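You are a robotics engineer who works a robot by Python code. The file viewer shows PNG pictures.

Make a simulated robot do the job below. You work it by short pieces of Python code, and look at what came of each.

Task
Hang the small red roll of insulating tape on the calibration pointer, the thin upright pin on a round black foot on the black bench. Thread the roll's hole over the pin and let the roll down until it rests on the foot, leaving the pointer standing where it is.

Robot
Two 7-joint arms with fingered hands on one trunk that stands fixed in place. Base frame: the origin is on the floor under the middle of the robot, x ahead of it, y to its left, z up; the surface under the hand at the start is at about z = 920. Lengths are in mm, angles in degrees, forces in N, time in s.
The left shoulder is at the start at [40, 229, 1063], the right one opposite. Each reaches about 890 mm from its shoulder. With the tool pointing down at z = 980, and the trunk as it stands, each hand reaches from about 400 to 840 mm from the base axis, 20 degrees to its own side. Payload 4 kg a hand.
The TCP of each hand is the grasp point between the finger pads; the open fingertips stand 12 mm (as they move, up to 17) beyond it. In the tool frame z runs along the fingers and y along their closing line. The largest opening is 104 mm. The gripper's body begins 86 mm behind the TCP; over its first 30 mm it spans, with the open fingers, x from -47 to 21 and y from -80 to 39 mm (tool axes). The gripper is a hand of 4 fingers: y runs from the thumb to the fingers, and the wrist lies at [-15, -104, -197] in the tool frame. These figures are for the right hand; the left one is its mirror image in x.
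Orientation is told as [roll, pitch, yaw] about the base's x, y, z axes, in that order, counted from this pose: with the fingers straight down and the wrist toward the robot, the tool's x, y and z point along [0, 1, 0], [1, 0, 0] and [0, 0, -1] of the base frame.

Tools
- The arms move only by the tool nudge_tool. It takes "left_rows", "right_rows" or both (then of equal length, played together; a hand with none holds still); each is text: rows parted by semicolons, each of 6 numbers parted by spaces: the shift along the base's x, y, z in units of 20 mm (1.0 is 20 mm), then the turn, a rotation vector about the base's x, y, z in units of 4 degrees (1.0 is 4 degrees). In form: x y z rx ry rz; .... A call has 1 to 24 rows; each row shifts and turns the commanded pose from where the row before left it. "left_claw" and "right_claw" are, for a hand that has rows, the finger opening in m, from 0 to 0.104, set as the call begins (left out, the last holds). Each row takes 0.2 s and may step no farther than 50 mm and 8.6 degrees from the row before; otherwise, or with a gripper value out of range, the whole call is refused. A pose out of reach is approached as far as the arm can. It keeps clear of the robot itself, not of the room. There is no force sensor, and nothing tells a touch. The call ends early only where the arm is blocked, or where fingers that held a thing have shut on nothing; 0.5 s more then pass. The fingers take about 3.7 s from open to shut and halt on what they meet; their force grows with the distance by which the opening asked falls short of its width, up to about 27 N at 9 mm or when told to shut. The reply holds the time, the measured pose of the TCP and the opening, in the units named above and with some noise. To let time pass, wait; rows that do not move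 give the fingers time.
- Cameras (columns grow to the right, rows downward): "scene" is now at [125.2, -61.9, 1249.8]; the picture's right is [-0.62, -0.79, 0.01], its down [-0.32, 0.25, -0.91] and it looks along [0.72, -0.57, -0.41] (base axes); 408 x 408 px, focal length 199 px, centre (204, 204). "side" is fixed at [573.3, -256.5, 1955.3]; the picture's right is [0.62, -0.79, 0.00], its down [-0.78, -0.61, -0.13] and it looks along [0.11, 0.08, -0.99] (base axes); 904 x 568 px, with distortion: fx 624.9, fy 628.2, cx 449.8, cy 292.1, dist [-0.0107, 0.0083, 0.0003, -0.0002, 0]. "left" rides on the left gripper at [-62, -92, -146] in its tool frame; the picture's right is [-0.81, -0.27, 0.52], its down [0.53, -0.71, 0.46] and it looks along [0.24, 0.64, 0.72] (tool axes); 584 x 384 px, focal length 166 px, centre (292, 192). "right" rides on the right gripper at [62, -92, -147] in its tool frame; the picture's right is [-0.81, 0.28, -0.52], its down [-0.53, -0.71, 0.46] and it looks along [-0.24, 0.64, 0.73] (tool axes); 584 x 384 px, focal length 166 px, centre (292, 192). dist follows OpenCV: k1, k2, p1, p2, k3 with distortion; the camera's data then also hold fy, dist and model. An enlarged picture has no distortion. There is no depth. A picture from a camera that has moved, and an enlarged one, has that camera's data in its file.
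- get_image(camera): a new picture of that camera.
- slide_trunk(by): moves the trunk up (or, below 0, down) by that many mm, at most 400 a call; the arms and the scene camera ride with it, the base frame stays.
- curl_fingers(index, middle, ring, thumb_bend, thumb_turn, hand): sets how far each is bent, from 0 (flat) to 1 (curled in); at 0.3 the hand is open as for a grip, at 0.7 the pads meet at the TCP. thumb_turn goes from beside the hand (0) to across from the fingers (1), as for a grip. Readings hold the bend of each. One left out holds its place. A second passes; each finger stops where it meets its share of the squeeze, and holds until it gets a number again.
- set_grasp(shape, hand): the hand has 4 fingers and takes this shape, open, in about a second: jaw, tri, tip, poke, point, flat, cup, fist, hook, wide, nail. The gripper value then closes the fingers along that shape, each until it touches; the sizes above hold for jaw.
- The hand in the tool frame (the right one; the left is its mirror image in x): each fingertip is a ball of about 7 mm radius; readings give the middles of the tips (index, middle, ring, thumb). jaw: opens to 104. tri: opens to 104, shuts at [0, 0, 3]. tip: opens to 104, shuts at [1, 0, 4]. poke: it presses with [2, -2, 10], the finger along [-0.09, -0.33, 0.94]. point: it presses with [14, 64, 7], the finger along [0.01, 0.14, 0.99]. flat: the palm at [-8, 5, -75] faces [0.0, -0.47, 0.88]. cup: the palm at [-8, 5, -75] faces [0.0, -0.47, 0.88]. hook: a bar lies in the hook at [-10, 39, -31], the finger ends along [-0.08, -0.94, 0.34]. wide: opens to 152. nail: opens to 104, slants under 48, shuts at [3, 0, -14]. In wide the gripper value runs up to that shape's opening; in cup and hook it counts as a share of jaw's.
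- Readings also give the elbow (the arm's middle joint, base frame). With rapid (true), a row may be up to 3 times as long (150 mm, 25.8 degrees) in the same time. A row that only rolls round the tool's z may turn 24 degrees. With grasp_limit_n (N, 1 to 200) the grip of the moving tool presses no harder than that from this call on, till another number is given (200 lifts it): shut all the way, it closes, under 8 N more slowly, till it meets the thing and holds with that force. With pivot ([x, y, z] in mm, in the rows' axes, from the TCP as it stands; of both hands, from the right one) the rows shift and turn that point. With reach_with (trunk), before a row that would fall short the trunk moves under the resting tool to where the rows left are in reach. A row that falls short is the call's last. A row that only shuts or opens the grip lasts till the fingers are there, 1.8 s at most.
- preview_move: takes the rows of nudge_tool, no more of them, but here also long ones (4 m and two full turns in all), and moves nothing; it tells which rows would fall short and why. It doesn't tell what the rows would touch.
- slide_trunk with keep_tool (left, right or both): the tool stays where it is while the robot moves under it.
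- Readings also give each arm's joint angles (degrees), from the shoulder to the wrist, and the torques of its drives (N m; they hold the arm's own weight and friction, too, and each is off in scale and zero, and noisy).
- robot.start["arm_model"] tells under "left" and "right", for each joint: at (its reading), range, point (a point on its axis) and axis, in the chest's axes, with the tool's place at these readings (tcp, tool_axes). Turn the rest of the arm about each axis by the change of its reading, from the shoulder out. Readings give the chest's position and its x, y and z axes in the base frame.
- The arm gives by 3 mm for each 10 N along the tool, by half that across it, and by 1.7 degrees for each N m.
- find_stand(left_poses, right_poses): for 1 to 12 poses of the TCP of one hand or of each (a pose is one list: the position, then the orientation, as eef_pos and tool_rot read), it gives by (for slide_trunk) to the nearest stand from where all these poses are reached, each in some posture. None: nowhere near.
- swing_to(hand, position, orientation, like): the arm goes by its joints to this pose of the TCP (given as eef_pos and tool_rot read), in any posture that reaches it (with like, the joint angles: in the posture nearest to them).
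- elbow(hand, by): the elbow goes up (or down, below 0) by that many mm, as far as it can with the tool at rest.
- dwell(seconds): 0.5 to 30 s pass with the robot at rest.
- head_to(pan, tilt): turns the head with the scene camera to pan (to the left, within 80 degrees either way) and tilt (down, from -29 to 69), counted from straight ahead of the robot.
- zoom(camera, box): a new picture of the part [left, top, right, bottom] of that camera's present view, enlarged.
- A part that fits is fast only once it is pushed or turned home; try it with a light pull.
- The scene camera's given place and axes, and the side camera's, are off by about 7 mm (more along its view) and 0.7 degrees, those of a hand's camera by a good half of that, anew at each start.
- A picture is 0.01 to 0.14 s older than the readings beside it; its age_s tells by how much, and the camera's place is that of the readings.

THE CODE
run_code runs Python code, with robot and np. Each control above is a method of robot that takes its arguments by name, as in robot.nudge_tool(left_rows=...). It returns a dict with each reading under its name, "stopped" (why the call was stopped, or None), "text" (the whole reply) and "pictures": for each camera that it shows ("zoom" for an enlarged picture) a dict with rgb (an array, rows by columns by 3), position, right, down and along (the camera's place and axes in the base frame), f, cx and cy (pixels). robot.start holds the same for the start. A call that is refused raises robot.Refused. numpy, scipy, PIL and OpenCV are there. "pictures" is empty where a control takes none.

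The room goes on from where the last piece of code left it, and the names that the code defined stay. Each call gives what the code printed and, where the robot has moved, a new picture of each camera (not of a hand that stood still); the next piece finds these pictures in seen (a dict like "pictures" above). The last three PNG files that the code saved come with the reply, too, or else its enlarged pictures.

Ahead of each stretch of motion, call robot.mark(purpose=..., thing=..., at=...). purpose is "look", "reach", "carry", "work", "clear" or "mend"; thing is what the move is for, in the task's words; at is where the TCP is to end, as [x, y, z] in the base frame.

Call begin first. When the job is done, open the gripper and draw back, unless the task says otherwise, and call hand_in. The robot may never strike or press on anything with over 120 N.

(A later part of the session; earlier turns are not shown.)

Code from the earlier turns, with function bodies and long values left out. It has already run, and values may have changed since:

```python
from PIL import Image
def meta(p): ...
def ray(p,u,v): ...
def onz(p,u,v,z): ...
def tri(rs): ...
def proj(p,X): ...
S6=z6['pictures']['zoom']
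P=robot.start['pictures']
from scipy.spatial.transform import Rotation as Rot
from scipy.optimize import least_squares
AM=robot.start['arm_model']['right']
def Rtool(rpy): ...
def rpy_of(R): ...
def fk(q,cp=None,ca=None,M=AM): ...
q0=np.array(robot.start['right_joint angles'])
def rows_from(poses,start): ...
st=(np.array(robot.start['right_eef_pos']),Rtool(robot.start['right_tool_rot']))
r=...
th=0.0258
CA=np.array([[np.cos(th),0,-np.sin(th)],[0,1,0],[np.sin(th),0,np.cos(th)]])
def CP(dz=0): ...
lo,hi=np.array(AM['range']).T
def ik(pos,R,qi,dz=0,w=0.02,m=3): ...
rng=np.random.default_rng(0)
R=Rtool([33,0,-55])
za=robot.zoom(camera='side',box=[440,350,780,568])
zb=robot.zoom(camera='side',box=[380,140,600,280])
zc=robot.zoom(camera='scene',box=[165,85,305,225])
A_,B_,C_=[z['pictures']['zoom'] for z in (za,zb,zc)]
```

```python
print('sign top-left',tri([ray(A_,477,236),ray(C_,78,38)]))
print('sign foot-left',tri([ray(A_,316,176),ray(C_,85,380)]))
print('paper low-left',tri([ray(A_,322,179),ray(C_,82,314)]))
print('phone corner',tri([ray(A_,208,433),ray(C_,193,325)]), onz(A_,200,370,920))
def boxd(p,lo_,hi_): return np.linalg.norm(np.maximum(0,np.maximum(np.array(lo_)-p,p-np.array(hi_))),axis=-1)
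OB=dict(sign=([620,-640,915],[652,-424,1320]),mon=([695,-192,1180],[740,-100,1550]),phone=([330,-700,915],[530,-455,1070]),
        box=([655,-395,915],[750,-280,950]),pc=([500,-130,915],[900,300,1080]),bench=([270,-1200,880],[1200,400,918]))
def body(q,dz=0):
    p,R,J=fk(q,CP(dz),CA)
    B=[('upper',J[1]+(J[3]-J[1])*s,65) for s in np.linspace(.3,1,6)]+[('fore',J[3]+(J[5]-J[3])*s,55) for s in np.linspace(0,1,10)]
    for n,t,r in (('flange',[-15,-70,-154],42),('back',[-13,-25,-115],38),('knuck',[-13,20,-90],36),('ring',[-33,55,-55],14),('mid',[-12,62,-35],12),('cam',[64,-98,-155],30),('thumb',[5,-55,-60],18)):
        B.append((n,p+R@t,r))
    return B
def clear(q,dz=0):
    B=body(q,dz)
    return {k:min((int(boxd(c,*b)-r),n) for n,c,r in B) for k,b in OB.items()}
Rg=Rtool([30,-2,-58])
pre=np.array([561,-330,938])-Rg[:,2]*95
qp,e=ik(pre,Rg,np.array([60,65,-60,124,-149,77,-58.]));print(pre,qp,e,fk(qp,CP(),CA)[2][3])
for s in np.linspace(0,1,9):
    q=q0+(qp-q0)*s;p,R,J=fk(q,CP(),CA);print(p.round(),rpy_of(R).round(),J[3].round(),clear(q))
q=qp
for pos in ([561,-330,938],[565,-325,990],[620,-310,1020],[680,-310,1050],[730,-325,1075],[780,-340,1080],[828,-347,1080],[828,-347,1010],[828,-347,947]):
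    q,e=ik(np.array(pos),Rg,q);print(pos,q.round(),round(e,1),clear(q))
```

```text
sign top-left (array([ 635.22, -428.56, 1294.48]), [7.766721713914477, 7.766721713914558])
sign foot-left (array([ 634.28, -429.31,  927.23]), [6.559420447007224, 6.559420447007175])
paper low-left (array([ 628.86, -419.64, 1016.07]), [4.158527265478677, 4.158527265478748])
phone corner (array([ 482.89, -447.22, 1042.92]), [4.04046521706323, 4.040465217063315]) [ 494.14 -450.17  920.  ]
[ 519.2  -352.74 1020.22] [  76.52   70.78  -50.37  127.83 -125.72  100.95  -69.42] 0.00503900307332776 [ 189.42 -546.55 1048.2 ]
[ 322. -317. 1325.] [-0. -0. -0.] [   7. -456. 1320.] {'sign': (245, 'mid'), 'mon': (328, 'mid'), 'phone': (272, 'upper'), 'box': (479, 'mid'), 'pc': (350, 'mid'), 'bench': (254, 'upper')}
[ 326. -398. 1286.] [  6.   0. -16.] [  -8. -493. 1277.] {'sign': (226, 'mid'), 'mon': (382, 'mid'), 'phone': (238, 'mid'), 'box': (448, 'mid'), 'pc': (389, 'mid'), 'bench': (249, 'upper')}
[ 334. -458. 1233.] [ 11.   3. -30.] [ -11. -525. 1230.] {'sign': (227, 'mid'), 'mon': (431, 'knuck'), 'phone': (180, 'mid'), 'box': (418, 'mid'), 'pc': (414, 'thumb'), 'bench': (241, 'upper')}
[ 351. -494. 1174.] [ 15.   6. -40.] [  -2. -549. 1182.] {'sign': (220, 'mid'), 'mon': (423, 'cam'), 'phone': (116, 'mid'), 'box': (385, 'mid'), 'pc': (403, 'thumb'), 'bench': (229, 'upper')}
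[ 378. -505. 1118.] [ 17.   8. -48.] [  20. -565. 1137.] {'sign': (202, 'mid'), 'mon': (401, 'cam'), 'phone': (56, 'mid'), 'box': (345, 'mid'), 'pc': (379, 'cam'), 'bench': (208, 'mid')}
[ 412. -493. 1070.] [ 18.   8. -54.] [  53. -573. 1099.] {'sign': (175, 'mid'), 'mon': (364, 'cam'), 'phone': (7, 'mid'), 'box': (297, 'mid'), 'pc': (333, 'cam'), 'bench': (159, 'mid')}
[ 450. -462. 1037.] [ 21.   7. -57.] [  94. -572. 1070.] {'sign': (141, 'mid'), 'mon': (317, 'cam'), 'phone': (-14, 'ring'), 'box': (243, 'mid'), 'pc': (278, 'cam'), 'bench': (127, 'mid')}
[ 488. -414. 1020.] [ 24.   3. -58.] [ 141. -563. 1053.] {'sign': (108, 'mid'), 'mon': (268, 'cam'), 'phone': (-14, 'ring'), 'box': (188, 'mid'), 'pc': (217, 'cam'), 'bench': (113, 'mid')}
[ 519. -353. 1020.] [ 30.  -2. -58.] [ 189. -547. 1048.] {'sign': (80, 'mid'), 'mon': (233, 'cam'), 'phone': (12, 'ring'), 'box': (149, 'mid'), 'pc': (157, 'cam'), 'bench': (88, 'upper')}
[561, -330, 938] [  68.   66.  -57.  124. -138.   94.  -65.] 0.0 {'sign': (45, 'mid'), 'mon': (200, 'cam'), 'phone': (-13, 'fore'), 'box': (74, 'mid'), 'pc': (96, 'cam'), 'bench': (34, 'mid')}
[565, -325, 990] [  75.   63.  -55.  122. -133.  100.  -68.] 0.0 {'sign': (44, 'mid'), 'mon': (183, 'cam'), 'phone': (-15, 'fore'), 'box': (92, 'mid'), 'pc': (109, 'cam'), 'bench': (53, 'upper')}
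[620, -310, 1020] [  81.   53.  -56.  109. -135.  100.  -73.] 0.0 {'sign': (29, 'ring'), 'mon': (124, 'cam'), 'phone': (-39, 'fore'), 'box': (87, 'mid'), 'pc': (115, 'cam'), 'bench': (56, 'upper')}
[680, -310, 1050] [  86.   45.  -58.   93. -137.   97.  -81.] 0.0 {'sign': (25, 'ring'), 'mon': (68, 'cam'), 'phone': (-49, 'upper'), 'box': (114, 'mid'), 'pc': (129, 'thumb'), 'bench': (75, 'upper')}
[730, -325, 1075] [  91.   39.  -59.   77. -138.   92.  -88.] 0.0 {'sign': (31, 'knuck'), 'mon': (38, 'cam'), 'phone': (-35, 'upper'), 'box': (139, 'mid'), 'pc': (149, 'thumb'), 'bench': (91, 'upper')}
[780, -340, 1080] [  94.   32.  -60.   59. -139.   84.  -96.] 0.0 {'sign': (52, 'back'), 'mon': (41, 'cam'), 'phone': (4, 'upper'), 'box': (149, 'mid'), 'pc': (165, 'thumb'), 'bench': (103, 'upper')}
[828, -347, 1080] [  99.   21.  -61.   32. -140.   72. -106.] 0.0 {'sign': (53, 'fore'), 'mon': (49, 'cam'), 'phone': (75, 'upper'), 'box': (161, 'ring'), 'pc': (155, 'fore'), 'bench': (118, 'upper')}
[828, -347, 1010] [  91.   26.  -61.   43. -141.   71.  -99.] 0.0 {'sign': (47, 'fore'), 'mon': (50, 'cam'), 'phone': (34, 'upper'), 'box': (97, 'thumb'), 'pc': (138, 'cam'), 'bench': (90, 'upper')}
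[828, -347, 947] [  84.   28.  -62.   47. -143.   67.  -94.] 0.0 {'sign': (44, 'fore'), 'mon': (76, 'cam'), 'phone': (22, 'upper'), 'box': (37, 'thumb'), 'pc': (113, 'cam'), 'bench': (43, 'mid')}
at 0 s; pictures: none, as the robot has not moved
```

```python
OB['phone']=([420,-700,915],[500,-447,1050]);OB['phone2']=([320,-700,915],[420,-447,1010])
for pre,like in (([530,-325,1080],[110,65,-100,124,-140,80,-50.]),([530,-325,1080],[120,60,-100,124,-130,90,-50.]),([535,-320,1060],[110,65,-85,124,-130,90,-55.])):
    qp,e=ik(np.array(pre),Rg,np.array(like));print(pre,qp,e)
    for s in np.linspace(0,1,9)[1:]:
        q=q0+(qp-q0)*s;p,R,J=fk(q,CP(),CA);c=clear(q);print(p.round(),rpy_of(R).round(),J[3].round(),min((v,k) for k,v in c.items()))
    q=qp
    for pos,dz in (([561,-330,938],0),([564,-330,1068],130),([620,-315,1075],130),([680,-312,1080],130),([730,-325,1080],130),([780,-340,1080],130),([828,-347,1080],130),([828,-347,1010],130),([828,-347,947],130)):
        q,e=ik(np.array(pos),Rg,q,dz);c=clear(q,dz);print('   ',pos,q.round(),round(e,1),c['sign'],c['mon'],c['phone'],c['phone2'])
```

```text
[530, -325, 1080] [ 121.45   66.64  -92.43  122.03 -113.32   95.57  -62.92] 0.004342095115811981
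[ 313. -413. 1291.] [ 11.  -0. -19.] [ -26. -497. 1266.] ((242, 'mid'), 'sign')
[ 317. -478. 1234.] [ 20.   4. -33.] [ -35. -530. 1207.] ((205, 'mid'), 'phone')
[ 340. -507. 1170.] [ 26.  11. -42.] [ -21. -555. 1151.] ((131, 'mid'), 'phone')
[ 379. -501. 1115.] [ 29.  16. -47.] [  14. -570. 1107.] ((61, 'mid'), 'phone')
[ 426. -468. 1078.] [ 29.  17. -51.] [  62. -574. 1083.] ((20, 'mid'), 'phone')
[ 471. -420. 1062.] [ 29.  15. -54.] [ 115. -569. 1082.] ((7, 'mid'), 'phone')
[ 506. -369. 1064.] [ 28.   8. -56.] [ 162. -555. 1105.] ((24, 'ring'), 'phone')
[ 530. -325. 1080.] [ 30.  -2. -58.] [ 195. -533. 1146.] ((65, 'ring'), 'phone')
    [561, -330, 938] [ 107.   68. -102.  124. -131.   83.  -53.] 0.0 (45, 'mid') (200, 'cam') (39, 'knuck') (38, 'fore')
    [564, -330, 1068] [ 107.   68. -102.  124. -131.   83.  -53.] 0.0 (42, 'mid') (183, 'cam') (65, 'ring') (146, 'knuck')
    [620, -315, 1075] [ 106.   60. -101.  113. -130.   80.  -55.] 0.0 (24, 'ring') (125, 'cam') (115, 'ring') (172, 'fore')
    [680, -312, 1080] [ 104.   52. -101.   99. -128.   75.  -60.] 0.0 (23, 'ring') (68, 'cam') (145, 'fore') (169, 'upper')
    [730, -325, 1080] [ 103.   47. -100.   86. -127.   70.  -66.] 0.0 (31, 'knuck') (38, 'cam') (141, 'fore') (164, 'upper')
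    [780, -340, 1080] [ 101.   40. -100.   69. -124.   64.  -74.] 0.0 (52, 'back') (41, 'cam') (138, 'fore') (161, 'upper')
    [828, -347, 1080] [  98.   31.  -98.   49. -119.   58.  -84.] 0.0 (42, 'fore') (50, 'cam') (133, 'upper') (163, 'upper')
    [828, -347, 1010] [  92.   31.  -99.   50. -123.   53.  -79.] 0.0 (41, 'fore') (50, 'cam') (104, 'upper') (132, 'upper')
    [828, -347, 947] [  87.   30. -101.   47. -126.   48.  -75.] 0.0 (43, 'fore') (76, 'cam') (79, 'fore') (107, 'upper')
[530, -325, 1080] [ 124.71   66.54  -96.26  122.03 -112.62   94.28  -62.37] 0.002985399009881498
[ 313. -414. 1290.] [ 11.  -0. -19.] [ -27. -497. 1266.] ((243, 'mid'), 'sign')
[ 316. -480. 1233.] [ 21.   4. -33.] [ -37. -531. 1205.] ((204, 'mid'), 'phone')
[ 340. -508. 1169.] [ 27.  11. -42.] [ -22. -555. 1149.] ((129, 'mid'), 'phone')
[ 381. -500. 1113.] [ 30.  16. -47.] [  14. -570. 1105.] ((58, 'mid'), 'phone')
[ 429. -465. 1077.] [ 30.  18. -51.] [  62. -574. 1083.] ((18, 'mid'), 'phone')
[ 473. -416. 1061.] [ 29.  15. -53.] [ 115. -569. 1084.] ((6, 'mid'), 'phone')
[ 507. -365. 1064.] [ 29.   8. -55.] [ 161. -554. 1109.] ((23, 'ring'), 'phone')
[ 530. -325. 1080.] [ 30.  -2. -58.] [ 192. -533. 1152.] ((65, 'ring'), 'phone')
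    [561, -330, 938] [ 110.   68. -106.  124. -131.   82.  -52.] 0.0 (45, 'mid') (200, 'cam') (39, 'knuck') (42, 'fore')
    [564, -330, 1068] [ 110.   68. -106.  124. -131.   82.  -52.] 0.0 (42, 'mid') (183, 'cam') (65, 'ring') (146, 'knuck')
    [620, -315, 1075] [ 109.   60. -105.  113. -129.   79.  -54.] 0.0 (24, 'ring') (125, 'cam') (115, 'ring') (177, 'fore')
    [680, -312, 1080] [ 107.   52. -104.   99. -127.   74.  -58.] 0.0 (23, 'ring') (68, 'cam') (150, 'fore') (177, 'upper')
    [730, -325, 1080] [ 105.   47. -104.   86. -125.   68.  -65.] 0.0 (31, 'knuck') (38, 'cam') (146, 'fore') (171, 'upper')
    [780, -340, 1080] [ 102.   40. -103.   69. -122.   63.  -73.] 0.0 (52, 'back') (41, 'cam') (143, 'fore') (167, 'upper')
    [828, -347, 1080] [  99.   31. -101.   49. -117.   57.  -83.] 0.0 (42, 'fore') (50, 'cam') (138, 'upper') (168, 'upper')
    [828, -347, 1010] [  94.   31. -102.   50. -121.   52.  -78.] 0.0 (41, 'fore') (50, 'cam') (108, 'upper') (137, 'upper')
    [828, -347, 947] [  88.   30. -104.   47. -124.   47.  -74.] 0.0 (43, 'fore') (76, 'cam') (81, 'fore') (111, 'upper')
[535, -320, 1060] [ 111.68   66.41  -84.66  123.16 -117.17   97.09  -62.24] 0.001955168730497035
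[ 316. -411. 1289.] [ 10.  -0. -19.] [ -22. -497. 1268.] ((238, 'mid'), 'sign')
[ 321. -476. 1231.] [ 18.   4. -33.] [ -30. -530. 1211.] ((201, 'mid'), 'phone')
[ 344. -506. 1167.] [ 24.  10. -43.] [ -16. -555. 1156.] ((128, 'mid'), 'phone')
[ 381. -503. 1109.] [ 26.  15. -49.] [  17. -569. 1112.] ((58, 'mid'), 'phone')
[ 427. -473. 1069.] [ 27.  16. -53.] [  64. -574. 1084.] ((14, 'mid'), 'phone')
[ 472. -426. 1048.] [ 27.  14. -55.] [ 116. -569. 1077.] ((-3, 'mid'), 'phone')
[ 509. -372. 1047.] [ 27.   8. -57.] [ 166. -555. 1091.] ((8, 'ring'), 'phone')
[ 535. -320. 1060.] [ 30.  -2. -58.] [ 207. -533. 1125.] ((55, 'ring'), 'phone')
    [561, -330, 938] [  99.   69.  -93.  124. -132.   85.  -55.] 0.0 (45, 'mid') (200, 'cam') (39, 'knuck') (29, 'fore')
    [564, -330, 1068] [  99.   69.  -93.  124. -132.   85.  -55.] 0.0 (42, 'mid') (183, 'cam') (65, 'ring') (146, 'knuck')
    [620, -315, 1075] [  99.   60.  -93.  113. -132.   83.  -57.] 0.0 (24, 'ring') (125, 'cam') (115, 'ring') (154, 'upper')
    [680, -312, 1080] [  98.   53.  -93.   99. -131.   78.  -62.] 0.0 (23, 'ring') (68, 'cam') (133, 'fore') (149, 'upper')
    [730, -325, 1080] [  98.   47.  -92.   86. -130.   73.  -68.] 0.0 (31, 'knuck') (38, 'cam') (128, 'fore') (146, 'upper')
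    [780, -340, 1080] [  96.   41.  -92.   69. -127.   67.  -76.] 0.0 (52, 'back') (41, 'cam') (125, 'fore') (145, 'upper')
    [828, -347, 1080] [  95.   31.  -91.   49. -124.   61.  -86.] 0.0 (41, 'fore') (50, 'cam') (122, 'upper') (152, 'upper')
    [828, -347, 1010] [  89.   32.  -92.   50. -128.   55.  -81.] 0.0 (41, 'fore') (50, 'cam') (93, 'upper') (121, 'upper')
    [828, -347, 947] [  84.   30.  -93.   47. -131.   50.  -77.] 0.0 (43, 'fore') (76, 'cam') (72, 'fore') (96, 'upper')
at 0 s; pictures: none, as the robot has not moved
```

```python
pre=np.array([540,-305,1150.])
qp,e=ik(pre,Rg,np.array([124,62,-90,118,-108,98,-68.]));print(qp,e)
worst=999
for s in np.linspace(0,1,17)[1:]:
    q=q0+(qp-q0)*s;p,R,J=fk(q,CP(),CA);c=clear(q);m=min((v,k) for k,v in c.items());worst=min(worst,m[0][0])
    print(p.round(),J[3].round(),m)
def show(r):
    print({k:r[k] for k in r if k.startswith('right_') or k in('t','stopped','chest position','chest axes')})
if worst>45:
    robot.mark(purpose='reach',thing='small red roll of insulating tape',at=[561,-330,938])
    r=robot.set_grasp(shape='tri',hand='right');show(r)
    r=robot.swing_to(hand='right',position=pre.tolist(),orientation=[30,-2,-58],like=qp.round(1).tolist());show(r)
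```

```text
[ 126.41   58.79  -88.98  112.69 -108.1   100.53  -66.44] 0.0008833793906640532
[ 314. -370. 1314.] [ -13. -479. 1292.] ((239, 'mid'), 'sign')
[ 309. -415. 1296.] [ -26. -500. 1262.] ((246, 'mid'), 'sign')
[ 308. -452. 1271.] [ -32. -519. 1230.] ((245, 'mid'), 'phone')
[ 313. -480. 1243.] [ -32. -536. 1198.] ((213, 'mid'), 'phone')
[ 323. -498. 1213.] [ -24. -549. 1167.] ((177, 'mid'), 'phone')
[ 340. -506. 1184.] [ -10. -560. 1140.] ((140, 'mid'), 'phone')
[ 361. -505. 1158.] [   9. -568. 1116.] ((105, 'mid'), 'phone')
[ 385. -496. 1136.] [  33. -572. 1098.] ((76, 'mid'), 'phone')
[ 411. -479. 1120.] [  61. -574. 1087.] ((58, 'mid'), 'phone')
[ 437. -457. 1109.] [  90. -572. 1082.] ((47, 'mid'), 'phone')
[ 462. -431. 1105.] [ 119. -568. 1084.] ((43, 'mid'), 'phone')
[ 484. -404. 1106.] [ 146. -561. 1092.] ((47, 'mid'), 'phone')
[ 503. -376. 1111.] [ 172. -551. 1107.] ((60, 'mid'), 'phone')
[ 518. -349. 1120.] [ 193. -539. 1128.] ((72, 'mid'), 'sign')
[ 531. -325. 1133.] [ 209. -524. 1153.] ((69, 'mid'), 'sign')
[ 540. -305. 1150.] [ 219. -508. 1182.] ((76, 'mid'), 'sign')
at 0 s; pictures: none, as the robot has not moved
```

```python
pre=np.array([540,-305,1170.])
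qp,e=ik(pre,Rg,qp);print(qp,e)
print(min(min((v,k) for k,v in clear(q0+(qp-q0)*s).items()) for s in np.linspace(0,1,17)))
robot.mark(purpose='reach',thing='small red roll of insulating tape',at=[561,-330,938])
r=robot.set_grasp(shape='tri',hand='right');show(r)
r=robot.swing_to(hand='right',position=pre.tolist(),orientation=[30,-2,-58],like=qp.round(1).tolist());show(r)
```

```text
[ 127.95   57.4   -88.19  109.96 -106.95  101.73  -68.23] 0.0006066840949802686
((53, 'mid'), 'phone')
{'stopped': None, 't': 0.9, 'right_eef_pos': [323.2, -316.7, 1324.2], 'right_tool_rot': [-0.1, 0.1, -0.1], 'right_finger_gap': 102.0, 'right_shape': 'tri', 'right_bend': [0.31, 0.3, 0.92, 0.3, 0.97], 'right_fingertips': [[8.3, 57.6, 2.9], [-8.9, 58.4, 4.9], [-24.9, -6.5, -49.4], [-0.2, -59.5, 1.7]], 'right_joint angles': [16.2, 135.9, 35.8, 93.1, -47.8, 92.7, -152.8], 'right_joint torques': [1.92, 9.78, 3.65, -5.55, -0.28, -0.57, 0.1], 'right_elbow': [-9.3, -455.6, 1318.6], 'chest position': [14.2, 0.3, 1063.2], 'chest axes': [[0.9999, -0.0002, -0.0133], [0.0002, 1.0, 0.0], [0.0133, 0.0, 0.9999]]}
Traceback (most recent call last):
  File "code11", line 7, in <module>
    r=robot.swing_to(hand='right',position=pre.tolist(),orientation=[30,-2,-58],like=qp.round(1).tolist());show(r)
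Refused: it found no way there; nothing moved
at 1 s; pictures: scene, side
```

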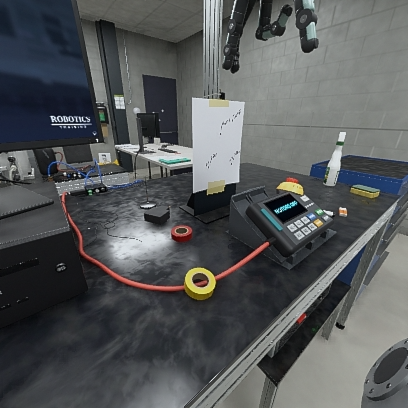

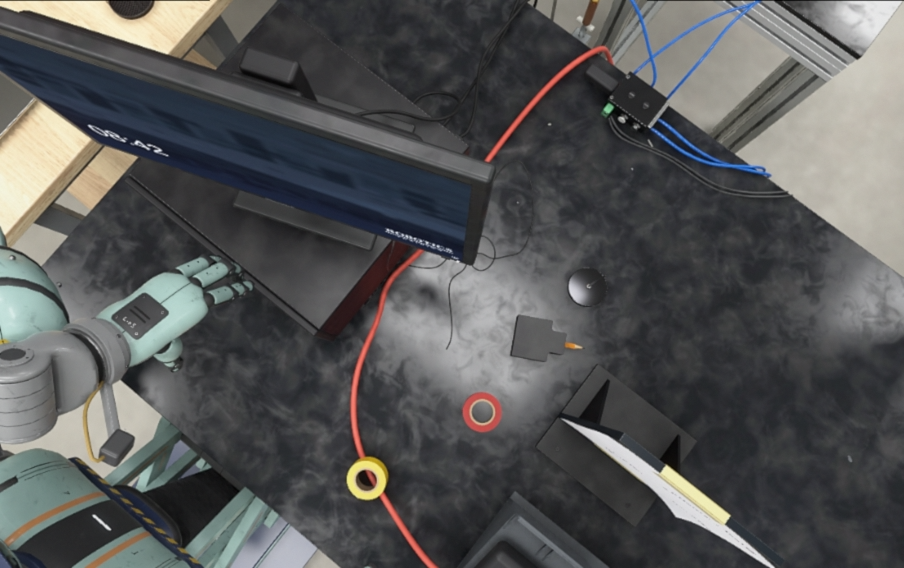

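```python
def swing_eval(qa,qb):
    ss=np.linspace(0,1,25);Ps=np.array([fk(qa+(qb-qa)*s,CP(),CA)[0] for s in ss])
    d=Ps[-1]-Ps[0];t=np.clip((Ps-Ps[0])@d/(d@d),0,1)
    dev=np.linalg.norm(Ps-Ps[0]-t[:,None]*d,axis=1).max()
    sink=min(Ps[0,2],Ps[-1,2])-Ps[:,2].min()
    return round(dev),round(sink),min(min((v,k) for k,v in clear(qa+(qb-qa)*s).items()) for s in ss),round(np.linalg.norm(np.diff(Ps,axis=0),axis=1).sum())
print(swing_eval(q0,qp))
for pre in ([540,-330,1150],[520,-350,1150],[500,-380,1150],[520,-350,1130]):
  for j3 in (-40,-55,-70,-85):
    def f(q):
        p,Rr,_=fk(q,CP(),CA)
        return np.r_[p-pre,5*Rot.from_matrix(Rr@Rg.T).as_rotvec(degrees=True),q[2]-j3]
    q=least_squares(f,qp).x
    print(pre,q.round(),fk(q,CP(),CA)[2][3].round(),swing_eval(q0,q))
```

```text
(223, 54, ((53, 'mid'), 'phone'), 595)
[540, -330, 1150] [  89.   52.  -40.  112. -128.  121.  -82.] [ 283. -487. 1079.] (221, 46, ((13, 'upper'), 'phone2'), 588)
[540, -330, 1150] [ 100.   57.  -55.  112. -120.  113.  -77.] [ 255. -506. 1112.] (218, 44, ((55, 'mid'), 'phone'), 582)
[540, -330, 1150] [ 111.   60.  -70.  112. -114.  107.  -73.] [ 232. -515. 1141.] (217, 43, ((52, 'mid'), 'phone'), 582)
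[540, -330, 1150] [ 123.   62.  -85.  112. -110.  101.  -71.] [ 212. -518. 1167.] (217, 44, ((48, 'mid'), 'phone'), 584)
[520, -350, 1150] [  90.   57.  -40.  115. -123.  119.  -82.] [ 257. -508. 1082.] (204, 38, ((30, 'upper'), 'phone2'), 547)
[520, -350, 1150] [ 101.   62.  -55.  115. -117.  112.  -77.] [ 230. -522. 1111.] (203, 37, ((63, 'mid'), 'phone'), 546)
[520, -350, 1150] [ 113.   65.  -70.  115. -112.  106.  -74.] [ 209. -529. 1136.] (205, 38, ((59, 'mid'), 'phone'), 551)
[520, -350, 1150] [ 125.   66.  -85.  115. -109.  101.  -72.] [ 190. -532. 1159.] (207, 40, ((54, 'mid'), 'phone'), 557)
[500, -380, 1150] [  90.   64.  -40.  116. -119.  116.  -83.] [ 222. -530. 1084.] (183, 28, ((57, 'upper'), 'phone2'), 502)
[500, -380, 1150] [ 102.   68.  -55.  116. -114.  110.  -80.] [ 198. -540. 1108.] (186, 29, ((73, 'mid'), 'phone'), 508)
[500, -380, 1150] [ 114.   71.  -70.  116. -110.  105.  -78.] [ 179. -544. 1128.] (190, 32, ((68, 'mid'), 'phone'), 519)
[500, -380, 1150] [ 127.   71.  -85.  116. -108.  101.  -76.] [ 164. -546. 1146.] (195, 36, ((61, 'mid'), 'phone'), 530)
[520, -350, 1130] [  87.   59.  -40.  117. -123.  117.  -80.] [ 249. -514. 1072.] (198, 30, ((29, 'upper'), 'phone2'), 542)
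[520, -350, 1130] [  98.   64.  -55.  117. -117.  111.  -76.] [ 224. -527. 1101.] (199, 29, ((53, 'mid'), 'phone'), 543)
[520, -350, 1130] [ 110.   67.  -70.  117. -113.  105.  -73.] [ 204. -534. 1126.] (202, 30, ((49, 'mid'), 'phone'), 549)
[520, -350, 1130] [ 122.   68.  -85.  117. -110.  100.  -71.] [ 187. -536. 1149.] (204, 32, ((44, 'mid'), 'phone'), 556)
at 1 s; pictures: none, as the robot has not moved
```

```python
robot.mark(purpose='reach',thing='small red roll of insulating tape',at=[500,-380,1150])
r=robot.swing_to(hand='right',position=[500,-380,1150],orientation=[30,-2,-58],like=[114,71,-70,116,-110,105,-78]);show(r)
st=(np.array(r['right_eef_pos']),Rtool(r['right_tool_rot']))
pv=robot.preview_move(right_rows=rows_from([([555,-335,1020],Rg),([561,-330,938],Rg),([620,-310,1050],Rg),([730,-325,1080],Rg),([828,-347,1080],Rg),([828,-347,945],Rg)],st))
print(pv['text'])
```

```text
Traceback (most recent call last):
  File "code13", line 3, in <module>
    r=robot.swing_to(hand='right',position=[500,-380,1150],orientation=[30,-2,-58],like=[114,71,-70,116,-110,105,-78]);show(r)
Refused: it found no way there; nothing moved
at 1 s; pictures: scene, side
```

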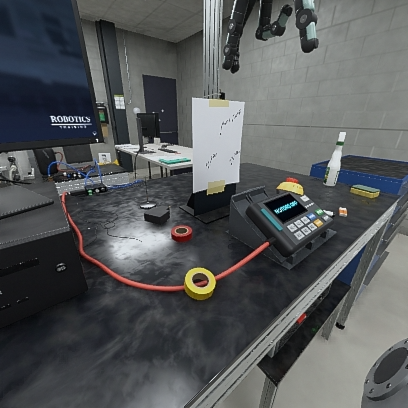

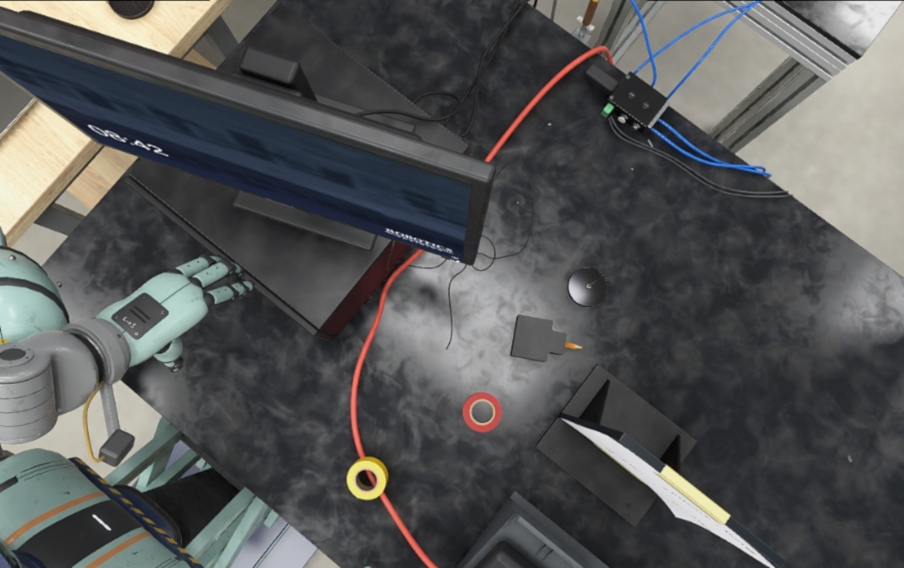

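```python
def lerpdev(qa,qb):
    ss=np.linspace(0,1,25);Ps=np.array([fk(qa+(qb-qa)*s,CP(),CA)[0] for s in ss])
    return round(np.linalg.norm(Ps-Ps[0]-ss[:,None]*(Ps[-1]-Ps[0]),axis=1).max())
def ik3(pre,R,j3,qi,dz=0):
    def f(q):
        p,Rr,_=fk(q,CP(dz),CA)
        return np.r_[p-pre,5*Rot.from_matrix(Rr@R.T).as_rotvec(degrees=True),q[2]-j3]
    return least_squares(f,qi).x
for pre,rpy in (([500,-380,1150],[30,-2,-58]),([480,-420,1150],[30,-2,-58]),([460,-450,1150],[28,-4,-55]),([490,-400,1150],[20,-10,-45]),([500,-370,1150],[20,-10,-35])):
  for j3 in (-40,-55,-70):
    q=ik3(pre,Rtool(rpy),j3,qp)
    print(pre,rpy,q.round(),fk(q,CP(),CA)[2][3].round(),swing_eval(q0,q),lerpdev(q0,q))
st=(np.array([323,-317,1324.]),Rtool([0,0,0]))
tail=[([555,-335,1020],Rg),([561,-330,938],Rg),([620,-310,1050],Rg),([730,-325,1080],Rg),([828,-347,1080],Rg),([828,-347,945],Rg)]
for head in ([([520,-340,1130],Rg)],[([350,-380,1150],Rtool([15,0,-30])),([500,-360,1100],Rg)],[([350,-490,1170],Rtool([15,6,-40])),([420,-480,1120],Rg),([500,-370,1110],Rg)]):
    print(robot.preview_move(right_rows=rows_from(head+tail,st))['text'])
```

```text
[500, -380, 1150] [30, -2, -58] [  90.   64.  -40.  116. -119.  116.  -83.] [ 222. -530. 1084.] (183, 28, ((57, 'upper'), 'phone2'), 502) 187
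[500, -380, 1150] [30, -2, -58] [ 102.   68.  -55.  116. -114.  110.  -80.] [ 198. -540. 1108.] (186, 29, ((73, 'mid'), 'phone'), 508) 190
[500, -380, 1150] [30, -2, -58] [ 114.   71.  -70.  116. -110.  105.  -78.] [ 179. -544. 1128.] (190, 32, ((68, 'mid'), 'phone'), 519) 195
[480, -420, 1150] [30, -2, -58] [  90.   72.  -40.  116. -115.  111.  -87.] [ 177. -551. 1084.] (158, 18, ((90, 'mid'), 'phone'), 459) 167
[480, -420, 1150] [30, -2, -58] [ 102.   75.  -55.  116. -111.  107.  -85.] [ 159. -556. 1102.] (165, 21, ((84, 'mid'), 'phone'), 473) 174
[480, -420, 1150] [30, -2, -58] [ 115.   77.  -70.  116. -109.  103.  -84.] [ 145. -558. 1116.] (173, 26, ((77, 'mid'), 'phone'), 490) 182
[460, -450, 1150] [28, -4, -55] [  90.   79.  -40.  116. -111.  107.  -94.] [ 139. -563. 1085.] (138, 10, ((102, 'mid'), 'phone'), 427) 151
[460, -450, 1150] [28, -4, -55] [ 103.   81.  -55.  116. -109.  104.  -93.] [ 126. -565. 1096.] (149, 15, ((95, 'mid'), 'phone'), 448) 162
[460, -450, 1150] [28, -4, -55] [ 117.   82.  -70.  116. -108.  102.  -92.] [ 117. -566. 1105.] (159, 20, ((87, 'mid'), 'phone'), 470) 173
[490, -400, 1150] [20, -10, -45] [  90.   68.  -40.  117. -119.  112. -102.] [ 202. -540. 1084.] (173, 24, ((74, 'upper'), 'phone2'), 486) 180
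[490, -400, 1150] [20, -10, -45] [ 102.   72.  -55.  117. -114.  106. -100.] [ 180. -548. 1105.] (179, 26, ((87, 'mid'), 'phone'), 496) 185
[490, -400, 1150] [20, -10, -45] [ 114.   74.  -70.  117. -112.  102.  -98.] [ 164. -551. 1123.] (185, 30, ((81, 'mid'), 'phone'), 510) 192
[500, -370, 1150] [20, -10, -35] [  90.   67.  -40.  116. -114.  106. -107.] [ 209. -537. 1084.] (180, 21, ((68, 'upper'), 'phone2'), 492) 183
[500, -370, 1150] [20, -10, -35] [ 102.   70.  -55.  116. -110.  100. -105.] [ 186. -545. 1106.] (185, 22, ((75, 'mid'), 'sign'), 501) 187
[500, -370, 1150] [20, -10, -35] [ 114.   73.  -70.  116. -107.   96. -103.] [ 169. -549. 1124.] (191, 25, ((75, 'mid'), 'sign'), 514) 194
right hand would fall short: row 6, 7 (row 6: joint 1, 2 at its end (1 is at the shoulder); short by 55.0 mm and 0.0 degrees; another posture of the arm reaches the last pose; with reach_with the robot looks for a place from which the rows are in reach)
right fingertips at the last pose, as now bent (base frame): [[864.0, -392.0, 949.0], [853.0, -401.0, 940.0], [782.0, -365.0, 976.0], [796.0, -297.0, 942.0]]
right hand would fall short: row 7, 8 (row 7: joint 1, 2 at its end (1 is at the shoulder); short by 55.0 mm and 0.0 degrees; another posture of the arm reaches the last pose; with reach_with the robot looks for a place from which the rows are in reach)
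right fingertips at the last pose, as now bent (base frame): [[864.0, -392.0, 949.0], [853.0, -401.0, 940.0], [782.0, -365.0, 976.0], [796.0, -297.0, 942.0]]
right hand would fall short: row 8, 9 (row 8: joint 1, 2 at its end (1 is at the shoulder); short by 56.0 mm and 0.0 degrees; another posture of the arm reaches the last pose; with reach_with the robot looks for a place from which the rows are in reach)
right fingertips at the last pose, as now bent (base frame): [[864.0, -392.0, 949.0], [853.0, -401.0, 940.0], [782.0, -365.0, 976.0], [796.0, -297.0, 942.0]]
at 1 s; pictures: scene, side
```

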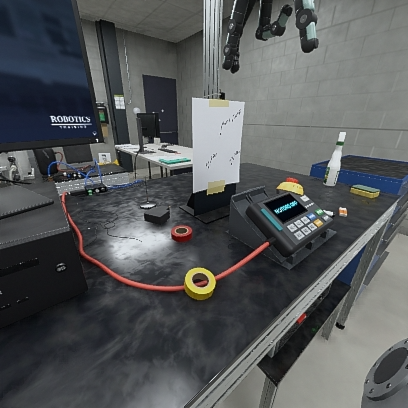

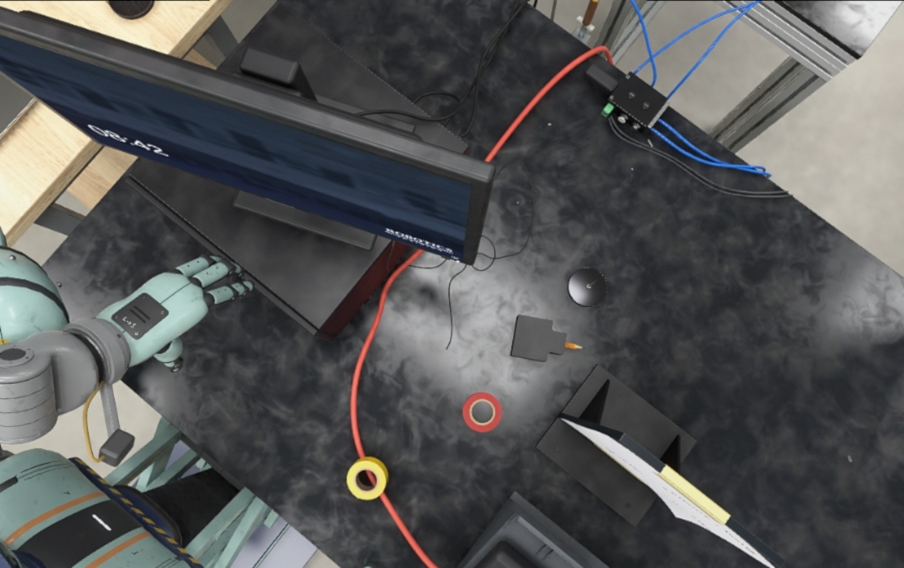

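```python
r=None
for pre,rpy,j3 in (([480,-420,1150],[26,-5,-50],-58),([460,-450,1150],[24,-8,-45],-55),([440,-460,1150],[20,-10,-35],-48)):
    q=ik3(pre,Rtool(rpy),j3,qp);ev=swing_eval(q0,q);print(pre,q.round(),ev)
    if ev[2][0][0]<60: continue
    robot.mark(purpose='reach',thing='small red roll of insulating tape',at=pre)
    try:
        r=robot.swing_to(hand='right',position=pre,orientation=rpy,like=q.round(1).tolist());show(r);break
    except robot.Refused as e: print('refused',e)
if r:
    st=(np.array(r['right_eef_pos']),Rtool(r['right_tool_rot']))
    print(robot.preview_move(right_rows=rows_from(tail,st))['text'])
```

```text
[480, -420, 1150] [ 105.   76.  -58.  116. -110.  103.  -94.] (167, 20, ((89, 'mid'), 'phone'), 475)
{'stopped': None, 't': 5.7, 'right_eef_pos': [478.8, -420.5, 1149.6], 'right_tool_rot': [25.9, -4.9, -50.0], 'right_finger_gap': 102.2, 'right_shape': 'tri', 'right_bend': [0.31, 0.3, 0.95, 0.3, 0.97], 'right_fingertips': [[8.3, 57.6, 2.9], [-8.9, 58.4, 4.9], [-24.8, -7.1, -55.0], [0.0, -59.7, 1.5]], 'right_joint angles': [103.1, 76.2, -55.7, 115.6, -109.9, 103.9, -94.7], 'right_joint torques': [8.87, -2.38, 6.1, -2.31, -0.49, -0.43, 0.06], 'right_elbow': [141.5, -557.5, 1101.9], 'chest position': [14.4, 0.3, 1063.0], 'chest axes': [[0.9999, -0.0001, -0.0134], [0.0001, 1.0, 0.0], [0.0134, 0.0, 0.9999]]}
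every row is in reach
right fingertips at the last pose, as now bent (base frame): [[867.0, -391.0, 949.0], [856.0, -400.0, 940.0], [783.0, -366.0, 980.0], [798.0, -295.0, 941.0]]
at 6 s; pictures: scene, right, side
```

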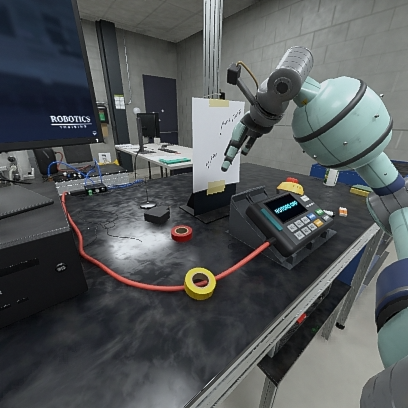

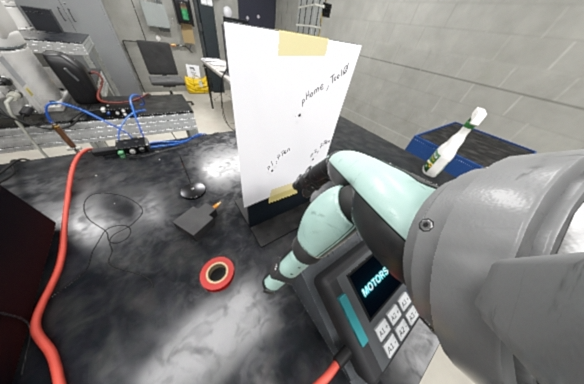

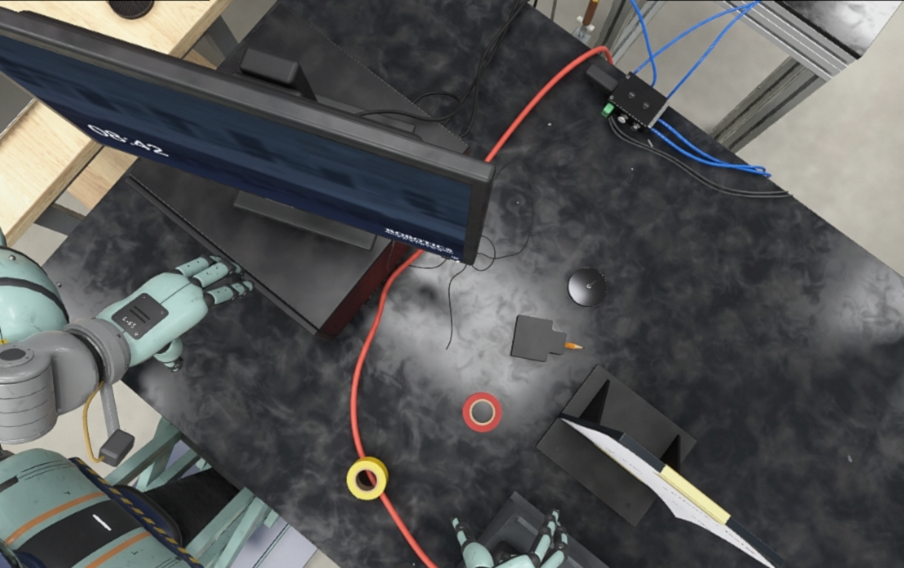

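```python
r1=r;seen1=dict(seen)
h1=robot.zoom(camera='right',box=[185,242,249,306])['pictures']['zoom']
h1p=robot.zoom(camera='right',box=[155,142,219,206])['pictures']['zoom']
s1=robot.zoom(camera='side',box=[435,470,585,565])['pictures']['zoom']
q=np.array(r['right_joint angles'])
for pos in ([495,-385,1135],[515,-355,1105],[535,-338,1060],[552,-332,1000],[561,-330,938]):
    q,e=ik(np.array(pos),Rg,q);c=clear(q);print(pos,q.round(),fk(q,CP(),CA)[2][3].round(),c['sign'],c['phone'],c['phone2'],c['bench'])
```

```text
[495, -385, 1135] [ 102.   71.  -57.  119. -113.  107.  -79.] [ 182. -547. 1104.] (104, 'mid') (99, 'mid') (101, 'upper') (140, 'upper')
[515, -355, 1105] [  98.   68.  -60.  121. -117.  106.  -73.] [ 203. -539. 1098.] (84, 'mid') (75, 'ring') (81, 'upper') (127, 'upper')
[535, -338, 1060] [  93.   67.  -63.  122. -121.  102.  -69.] [ 213. -535. 1084.] (66, 'mid') (42, 'ring') (65, 'upper') (110, 'upper')
[552, -332, 1000] [  87.   67.  -67.  124. -128.   96.  -65.] [ 213. -536. 1064.] (52, 'mid') (37, 'ring') (41, 'fore') (91, 'upper')
[561, -330, 938] [  80.   68.  -71.  124. -135.   90.  -60.] [ 209. -537. 1044.] (45, 'mid') (39, 'knuck') (9, 'fore') (34, 'mid')
at 6 s; pictures: 103_zoom.png, 104_zoom.png, 105_zoom.png
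```

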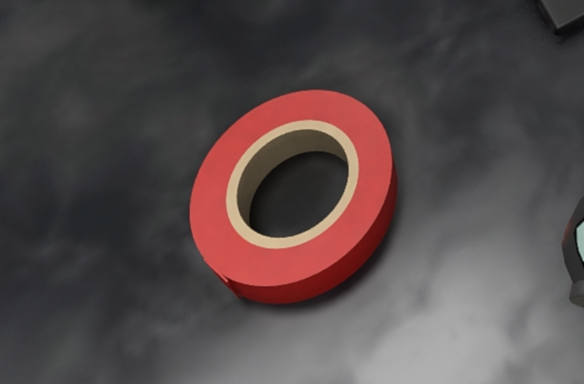

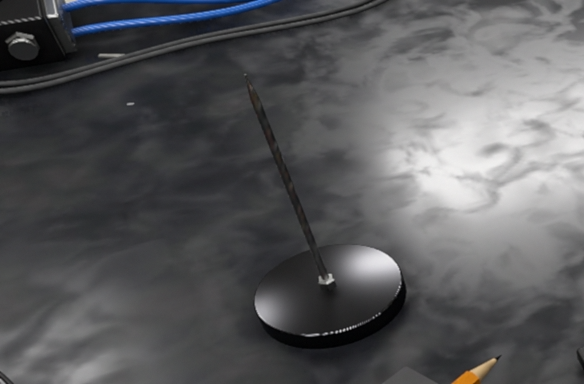

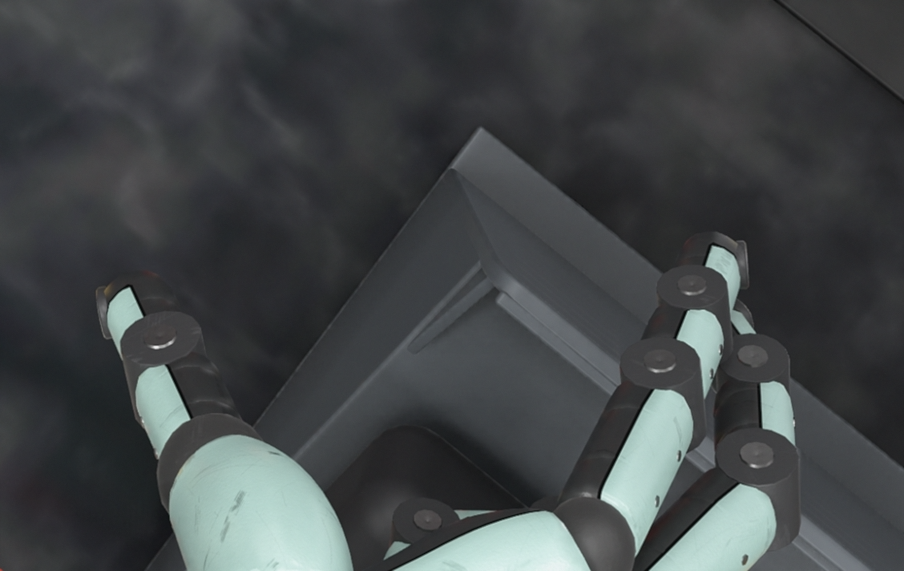

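```python
from scipy.interpolate import CubicSpline
from scipy.spatial.transform import Slerp
def pose(r): return np.array(r['right_eef_pos']),Rtool(r['right_tool_rot'])
def tips(r): p,R=pose(r);return p+np.array(r['right_fingertips'])@R.T
print('tips in side',proj(s1,tips(r1)))
print('roll',onz(h1,293,184,937),'tip',tri([ray(h1p,246,74),ray(S6,537,222)]),'base',tri([ray(h1p,326,277),ray(S6,428,293)]))
def path(pts,Ra,Rb,n,ease=True):
    pts=np.array(pts,float);s=np.r_[0,np.cumsum(np.linalg.norm(np.diff(pts,axis=0),axis=1))];s/=s[-1]
    cs=CubicSpline(s,pts,bc_type='natural');sl=Slerp([0,1],Rot.from_matrix([Ra,Rb]))
    t=np.arange(1,n+1)/n
    if ease: t=0.4*t+0.6*(3*t**2-2*t**3)
    t=np.clip(t,0,1)
    return [(cs(x),sl(x).as_matrix()) for x in t]
cmd=(np.array([480,-420,1150.]),Rtool([26,-5,-50]))
ps=path([cmd[0],[518,-352,1100],[548,-332,1030],[556,-330,985]],cmd[1],Rg,10)
robot.mark(purpose='reach',thing='small red roll of insulating tape',at=[556,-330,985])
r=robot.nudge_tool(right_rows=rows_from(ps,cmd),right_claw=0.088);cmd=ps[-1];show(r);r2=r
print(proj(r['pictures']['right'],[561,-330,937]) if r['pictures'] else None)
```

```text
tips in side [[712.05 253.8 ]
 [716.33 317.17]
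 [407.41 594.52]
 [143.97 300.8 ]]
roll [ 563.37 -329.29  937.  ] tip (array([ 831.37, -344.85, 1046.73]), [1.471698876622492, 1.4716988766225398]) base (array([ 831.13, -344.76,  932.89]), [1.575831296313688, 1.5758312963135883])
{'stopped': None, 't': 8.1, 'right_eef_pos': [554.8, -330.1, 984.2], 'right_tool_rot': [29.8, -2.2, -57.8], 'right_finger_gap': 87.5, 'right_shape': 'tri', 'right_bend': [0.36, 0.36, 0.95, 0.37, 0.98], 'right_fingertips': [[9.0, 50.9, 4.1], [-8.4, 50.9, 4.6], [-24.7, -6.7, -55.4], [0.6, -52.6, 3.3]], 'right_joint angles': [83.9, 67.0, -66.5, 124.3, -130.3, 95.6, -64.2], 'right_joint torques': [12.43, 1.32, 7.56, -0.57, -0.68, -0.12, 0.03], 'right_elbow': [198.8, -533.9, 1058.4], 'chest position': [14.4, 0.3, 1063.0], 'chest axes': [[0.9999, -0.0001, -0.0135], [0.0001, 1.0, -0.0001], [0.0135, 0.0, 0.9999]]}
None
at 8 s; pictures: scene, right, side
```

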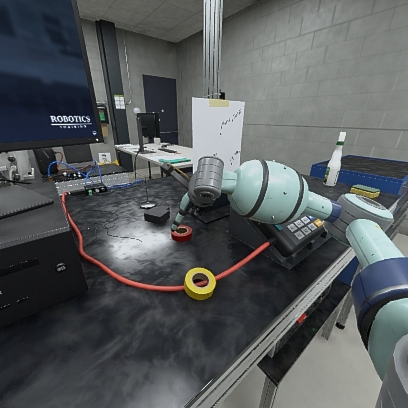

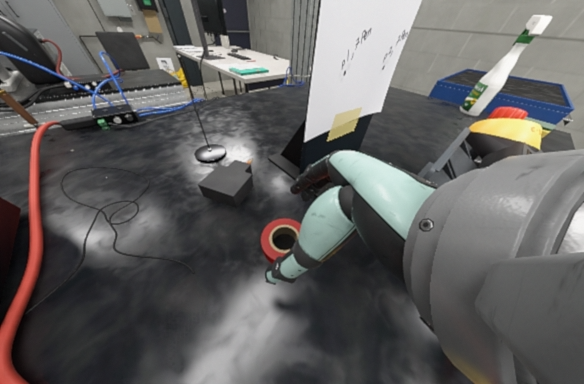

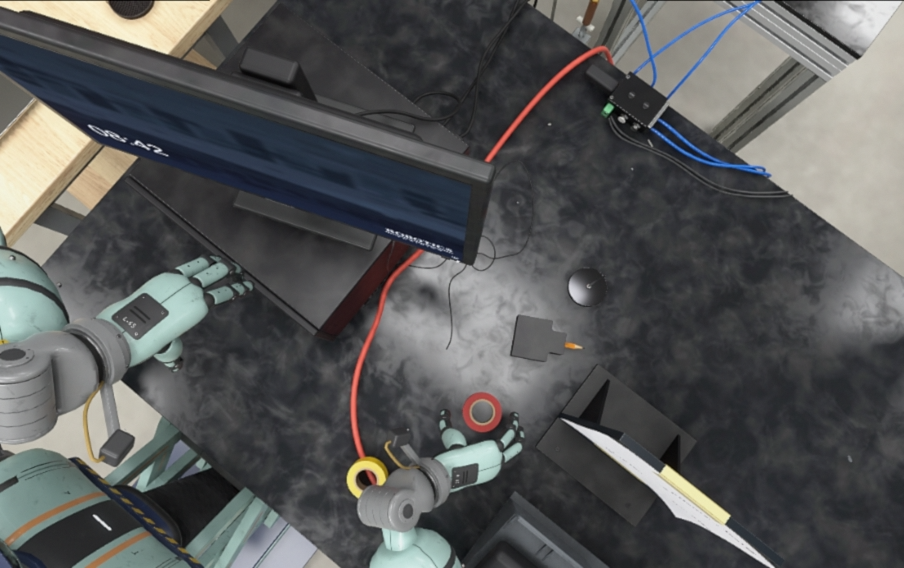

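```python
import cv2
def zoom_at(cam,X,half):
    p=seen[cam] if cam in seen else P[cam]
    u,v=proj(p,X);H,W=p['rgb'].shape[:2]
    return robot.zoom(camera=cam,box=[int(max(0,u-half)),int(max(0,v-half)),int(min(W,u+half)),int(min(H,v+half))])['pictures']['zoom']
def circ(c,rad,n=72,R=np.eye(3)):
    a=np.linspace(0,2*np.pi,n);return np.array(c)+rad*np.c_[np.cos(a),np.sin(a),0*a]@R.T
def overlay(p,curves=(),balls=(),k=1.5,gam=0.7):
    im=(255*(p['rgb']/255.)**gam).astype(np.uint8);im=cv2.resize(im,None,fx=k,fy=k,interpolation=cv2.INTER_CUBIC)
    for c in curves:
        for u in proj(p,c)*k: cv2.circle(im,(int(u[0]),int(u[1])),1,(0,255,0),-1)
    for b in balls:
        d=b-p['position'];d/=np.linalg.norm(d);e1=np.cross(d,[0.1,0.9,0.3]);e1/=np.linalg.norm(e1)
        for u in proj(p,circ(b,7,24,np.c_[e1,np.cross(d,e1),d]))*k: cv2.circle(im,(int(u[0]),int(u[1])),1,(255,255,0),-1)
    return im
c0=np.array([561.5,-330,937])
h2=zoom_at('right',[558,-330,965],62);s2=zoom_at('side',[556,-330,965],47);c2=zoom_at('scene',[556,-330,960],34);l2=zoom_at('left',[556,-330,960],32)
h2p=zoom_at('right',[831,-345,985],42)
cur=[circ(c0,31.1),circ(c0,17.2),circ(c0-[0,0,19],31.1)]
Image.fromarray(overlay(h2,cur,tips(r2),2)).save('a.png');Image.fromarray(overlay(s2,cur,tips(r2),1.3)).save('b.png')
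Image.fromarray(np.hstack([overlay(c2,cur,tips(r2),1.6)[:614],overlay(l2,cur,tips(r2),1.6)[:614]])).save('c.png')
```

```text
at 8 s; pictures: a.png, b.png, c.png
```

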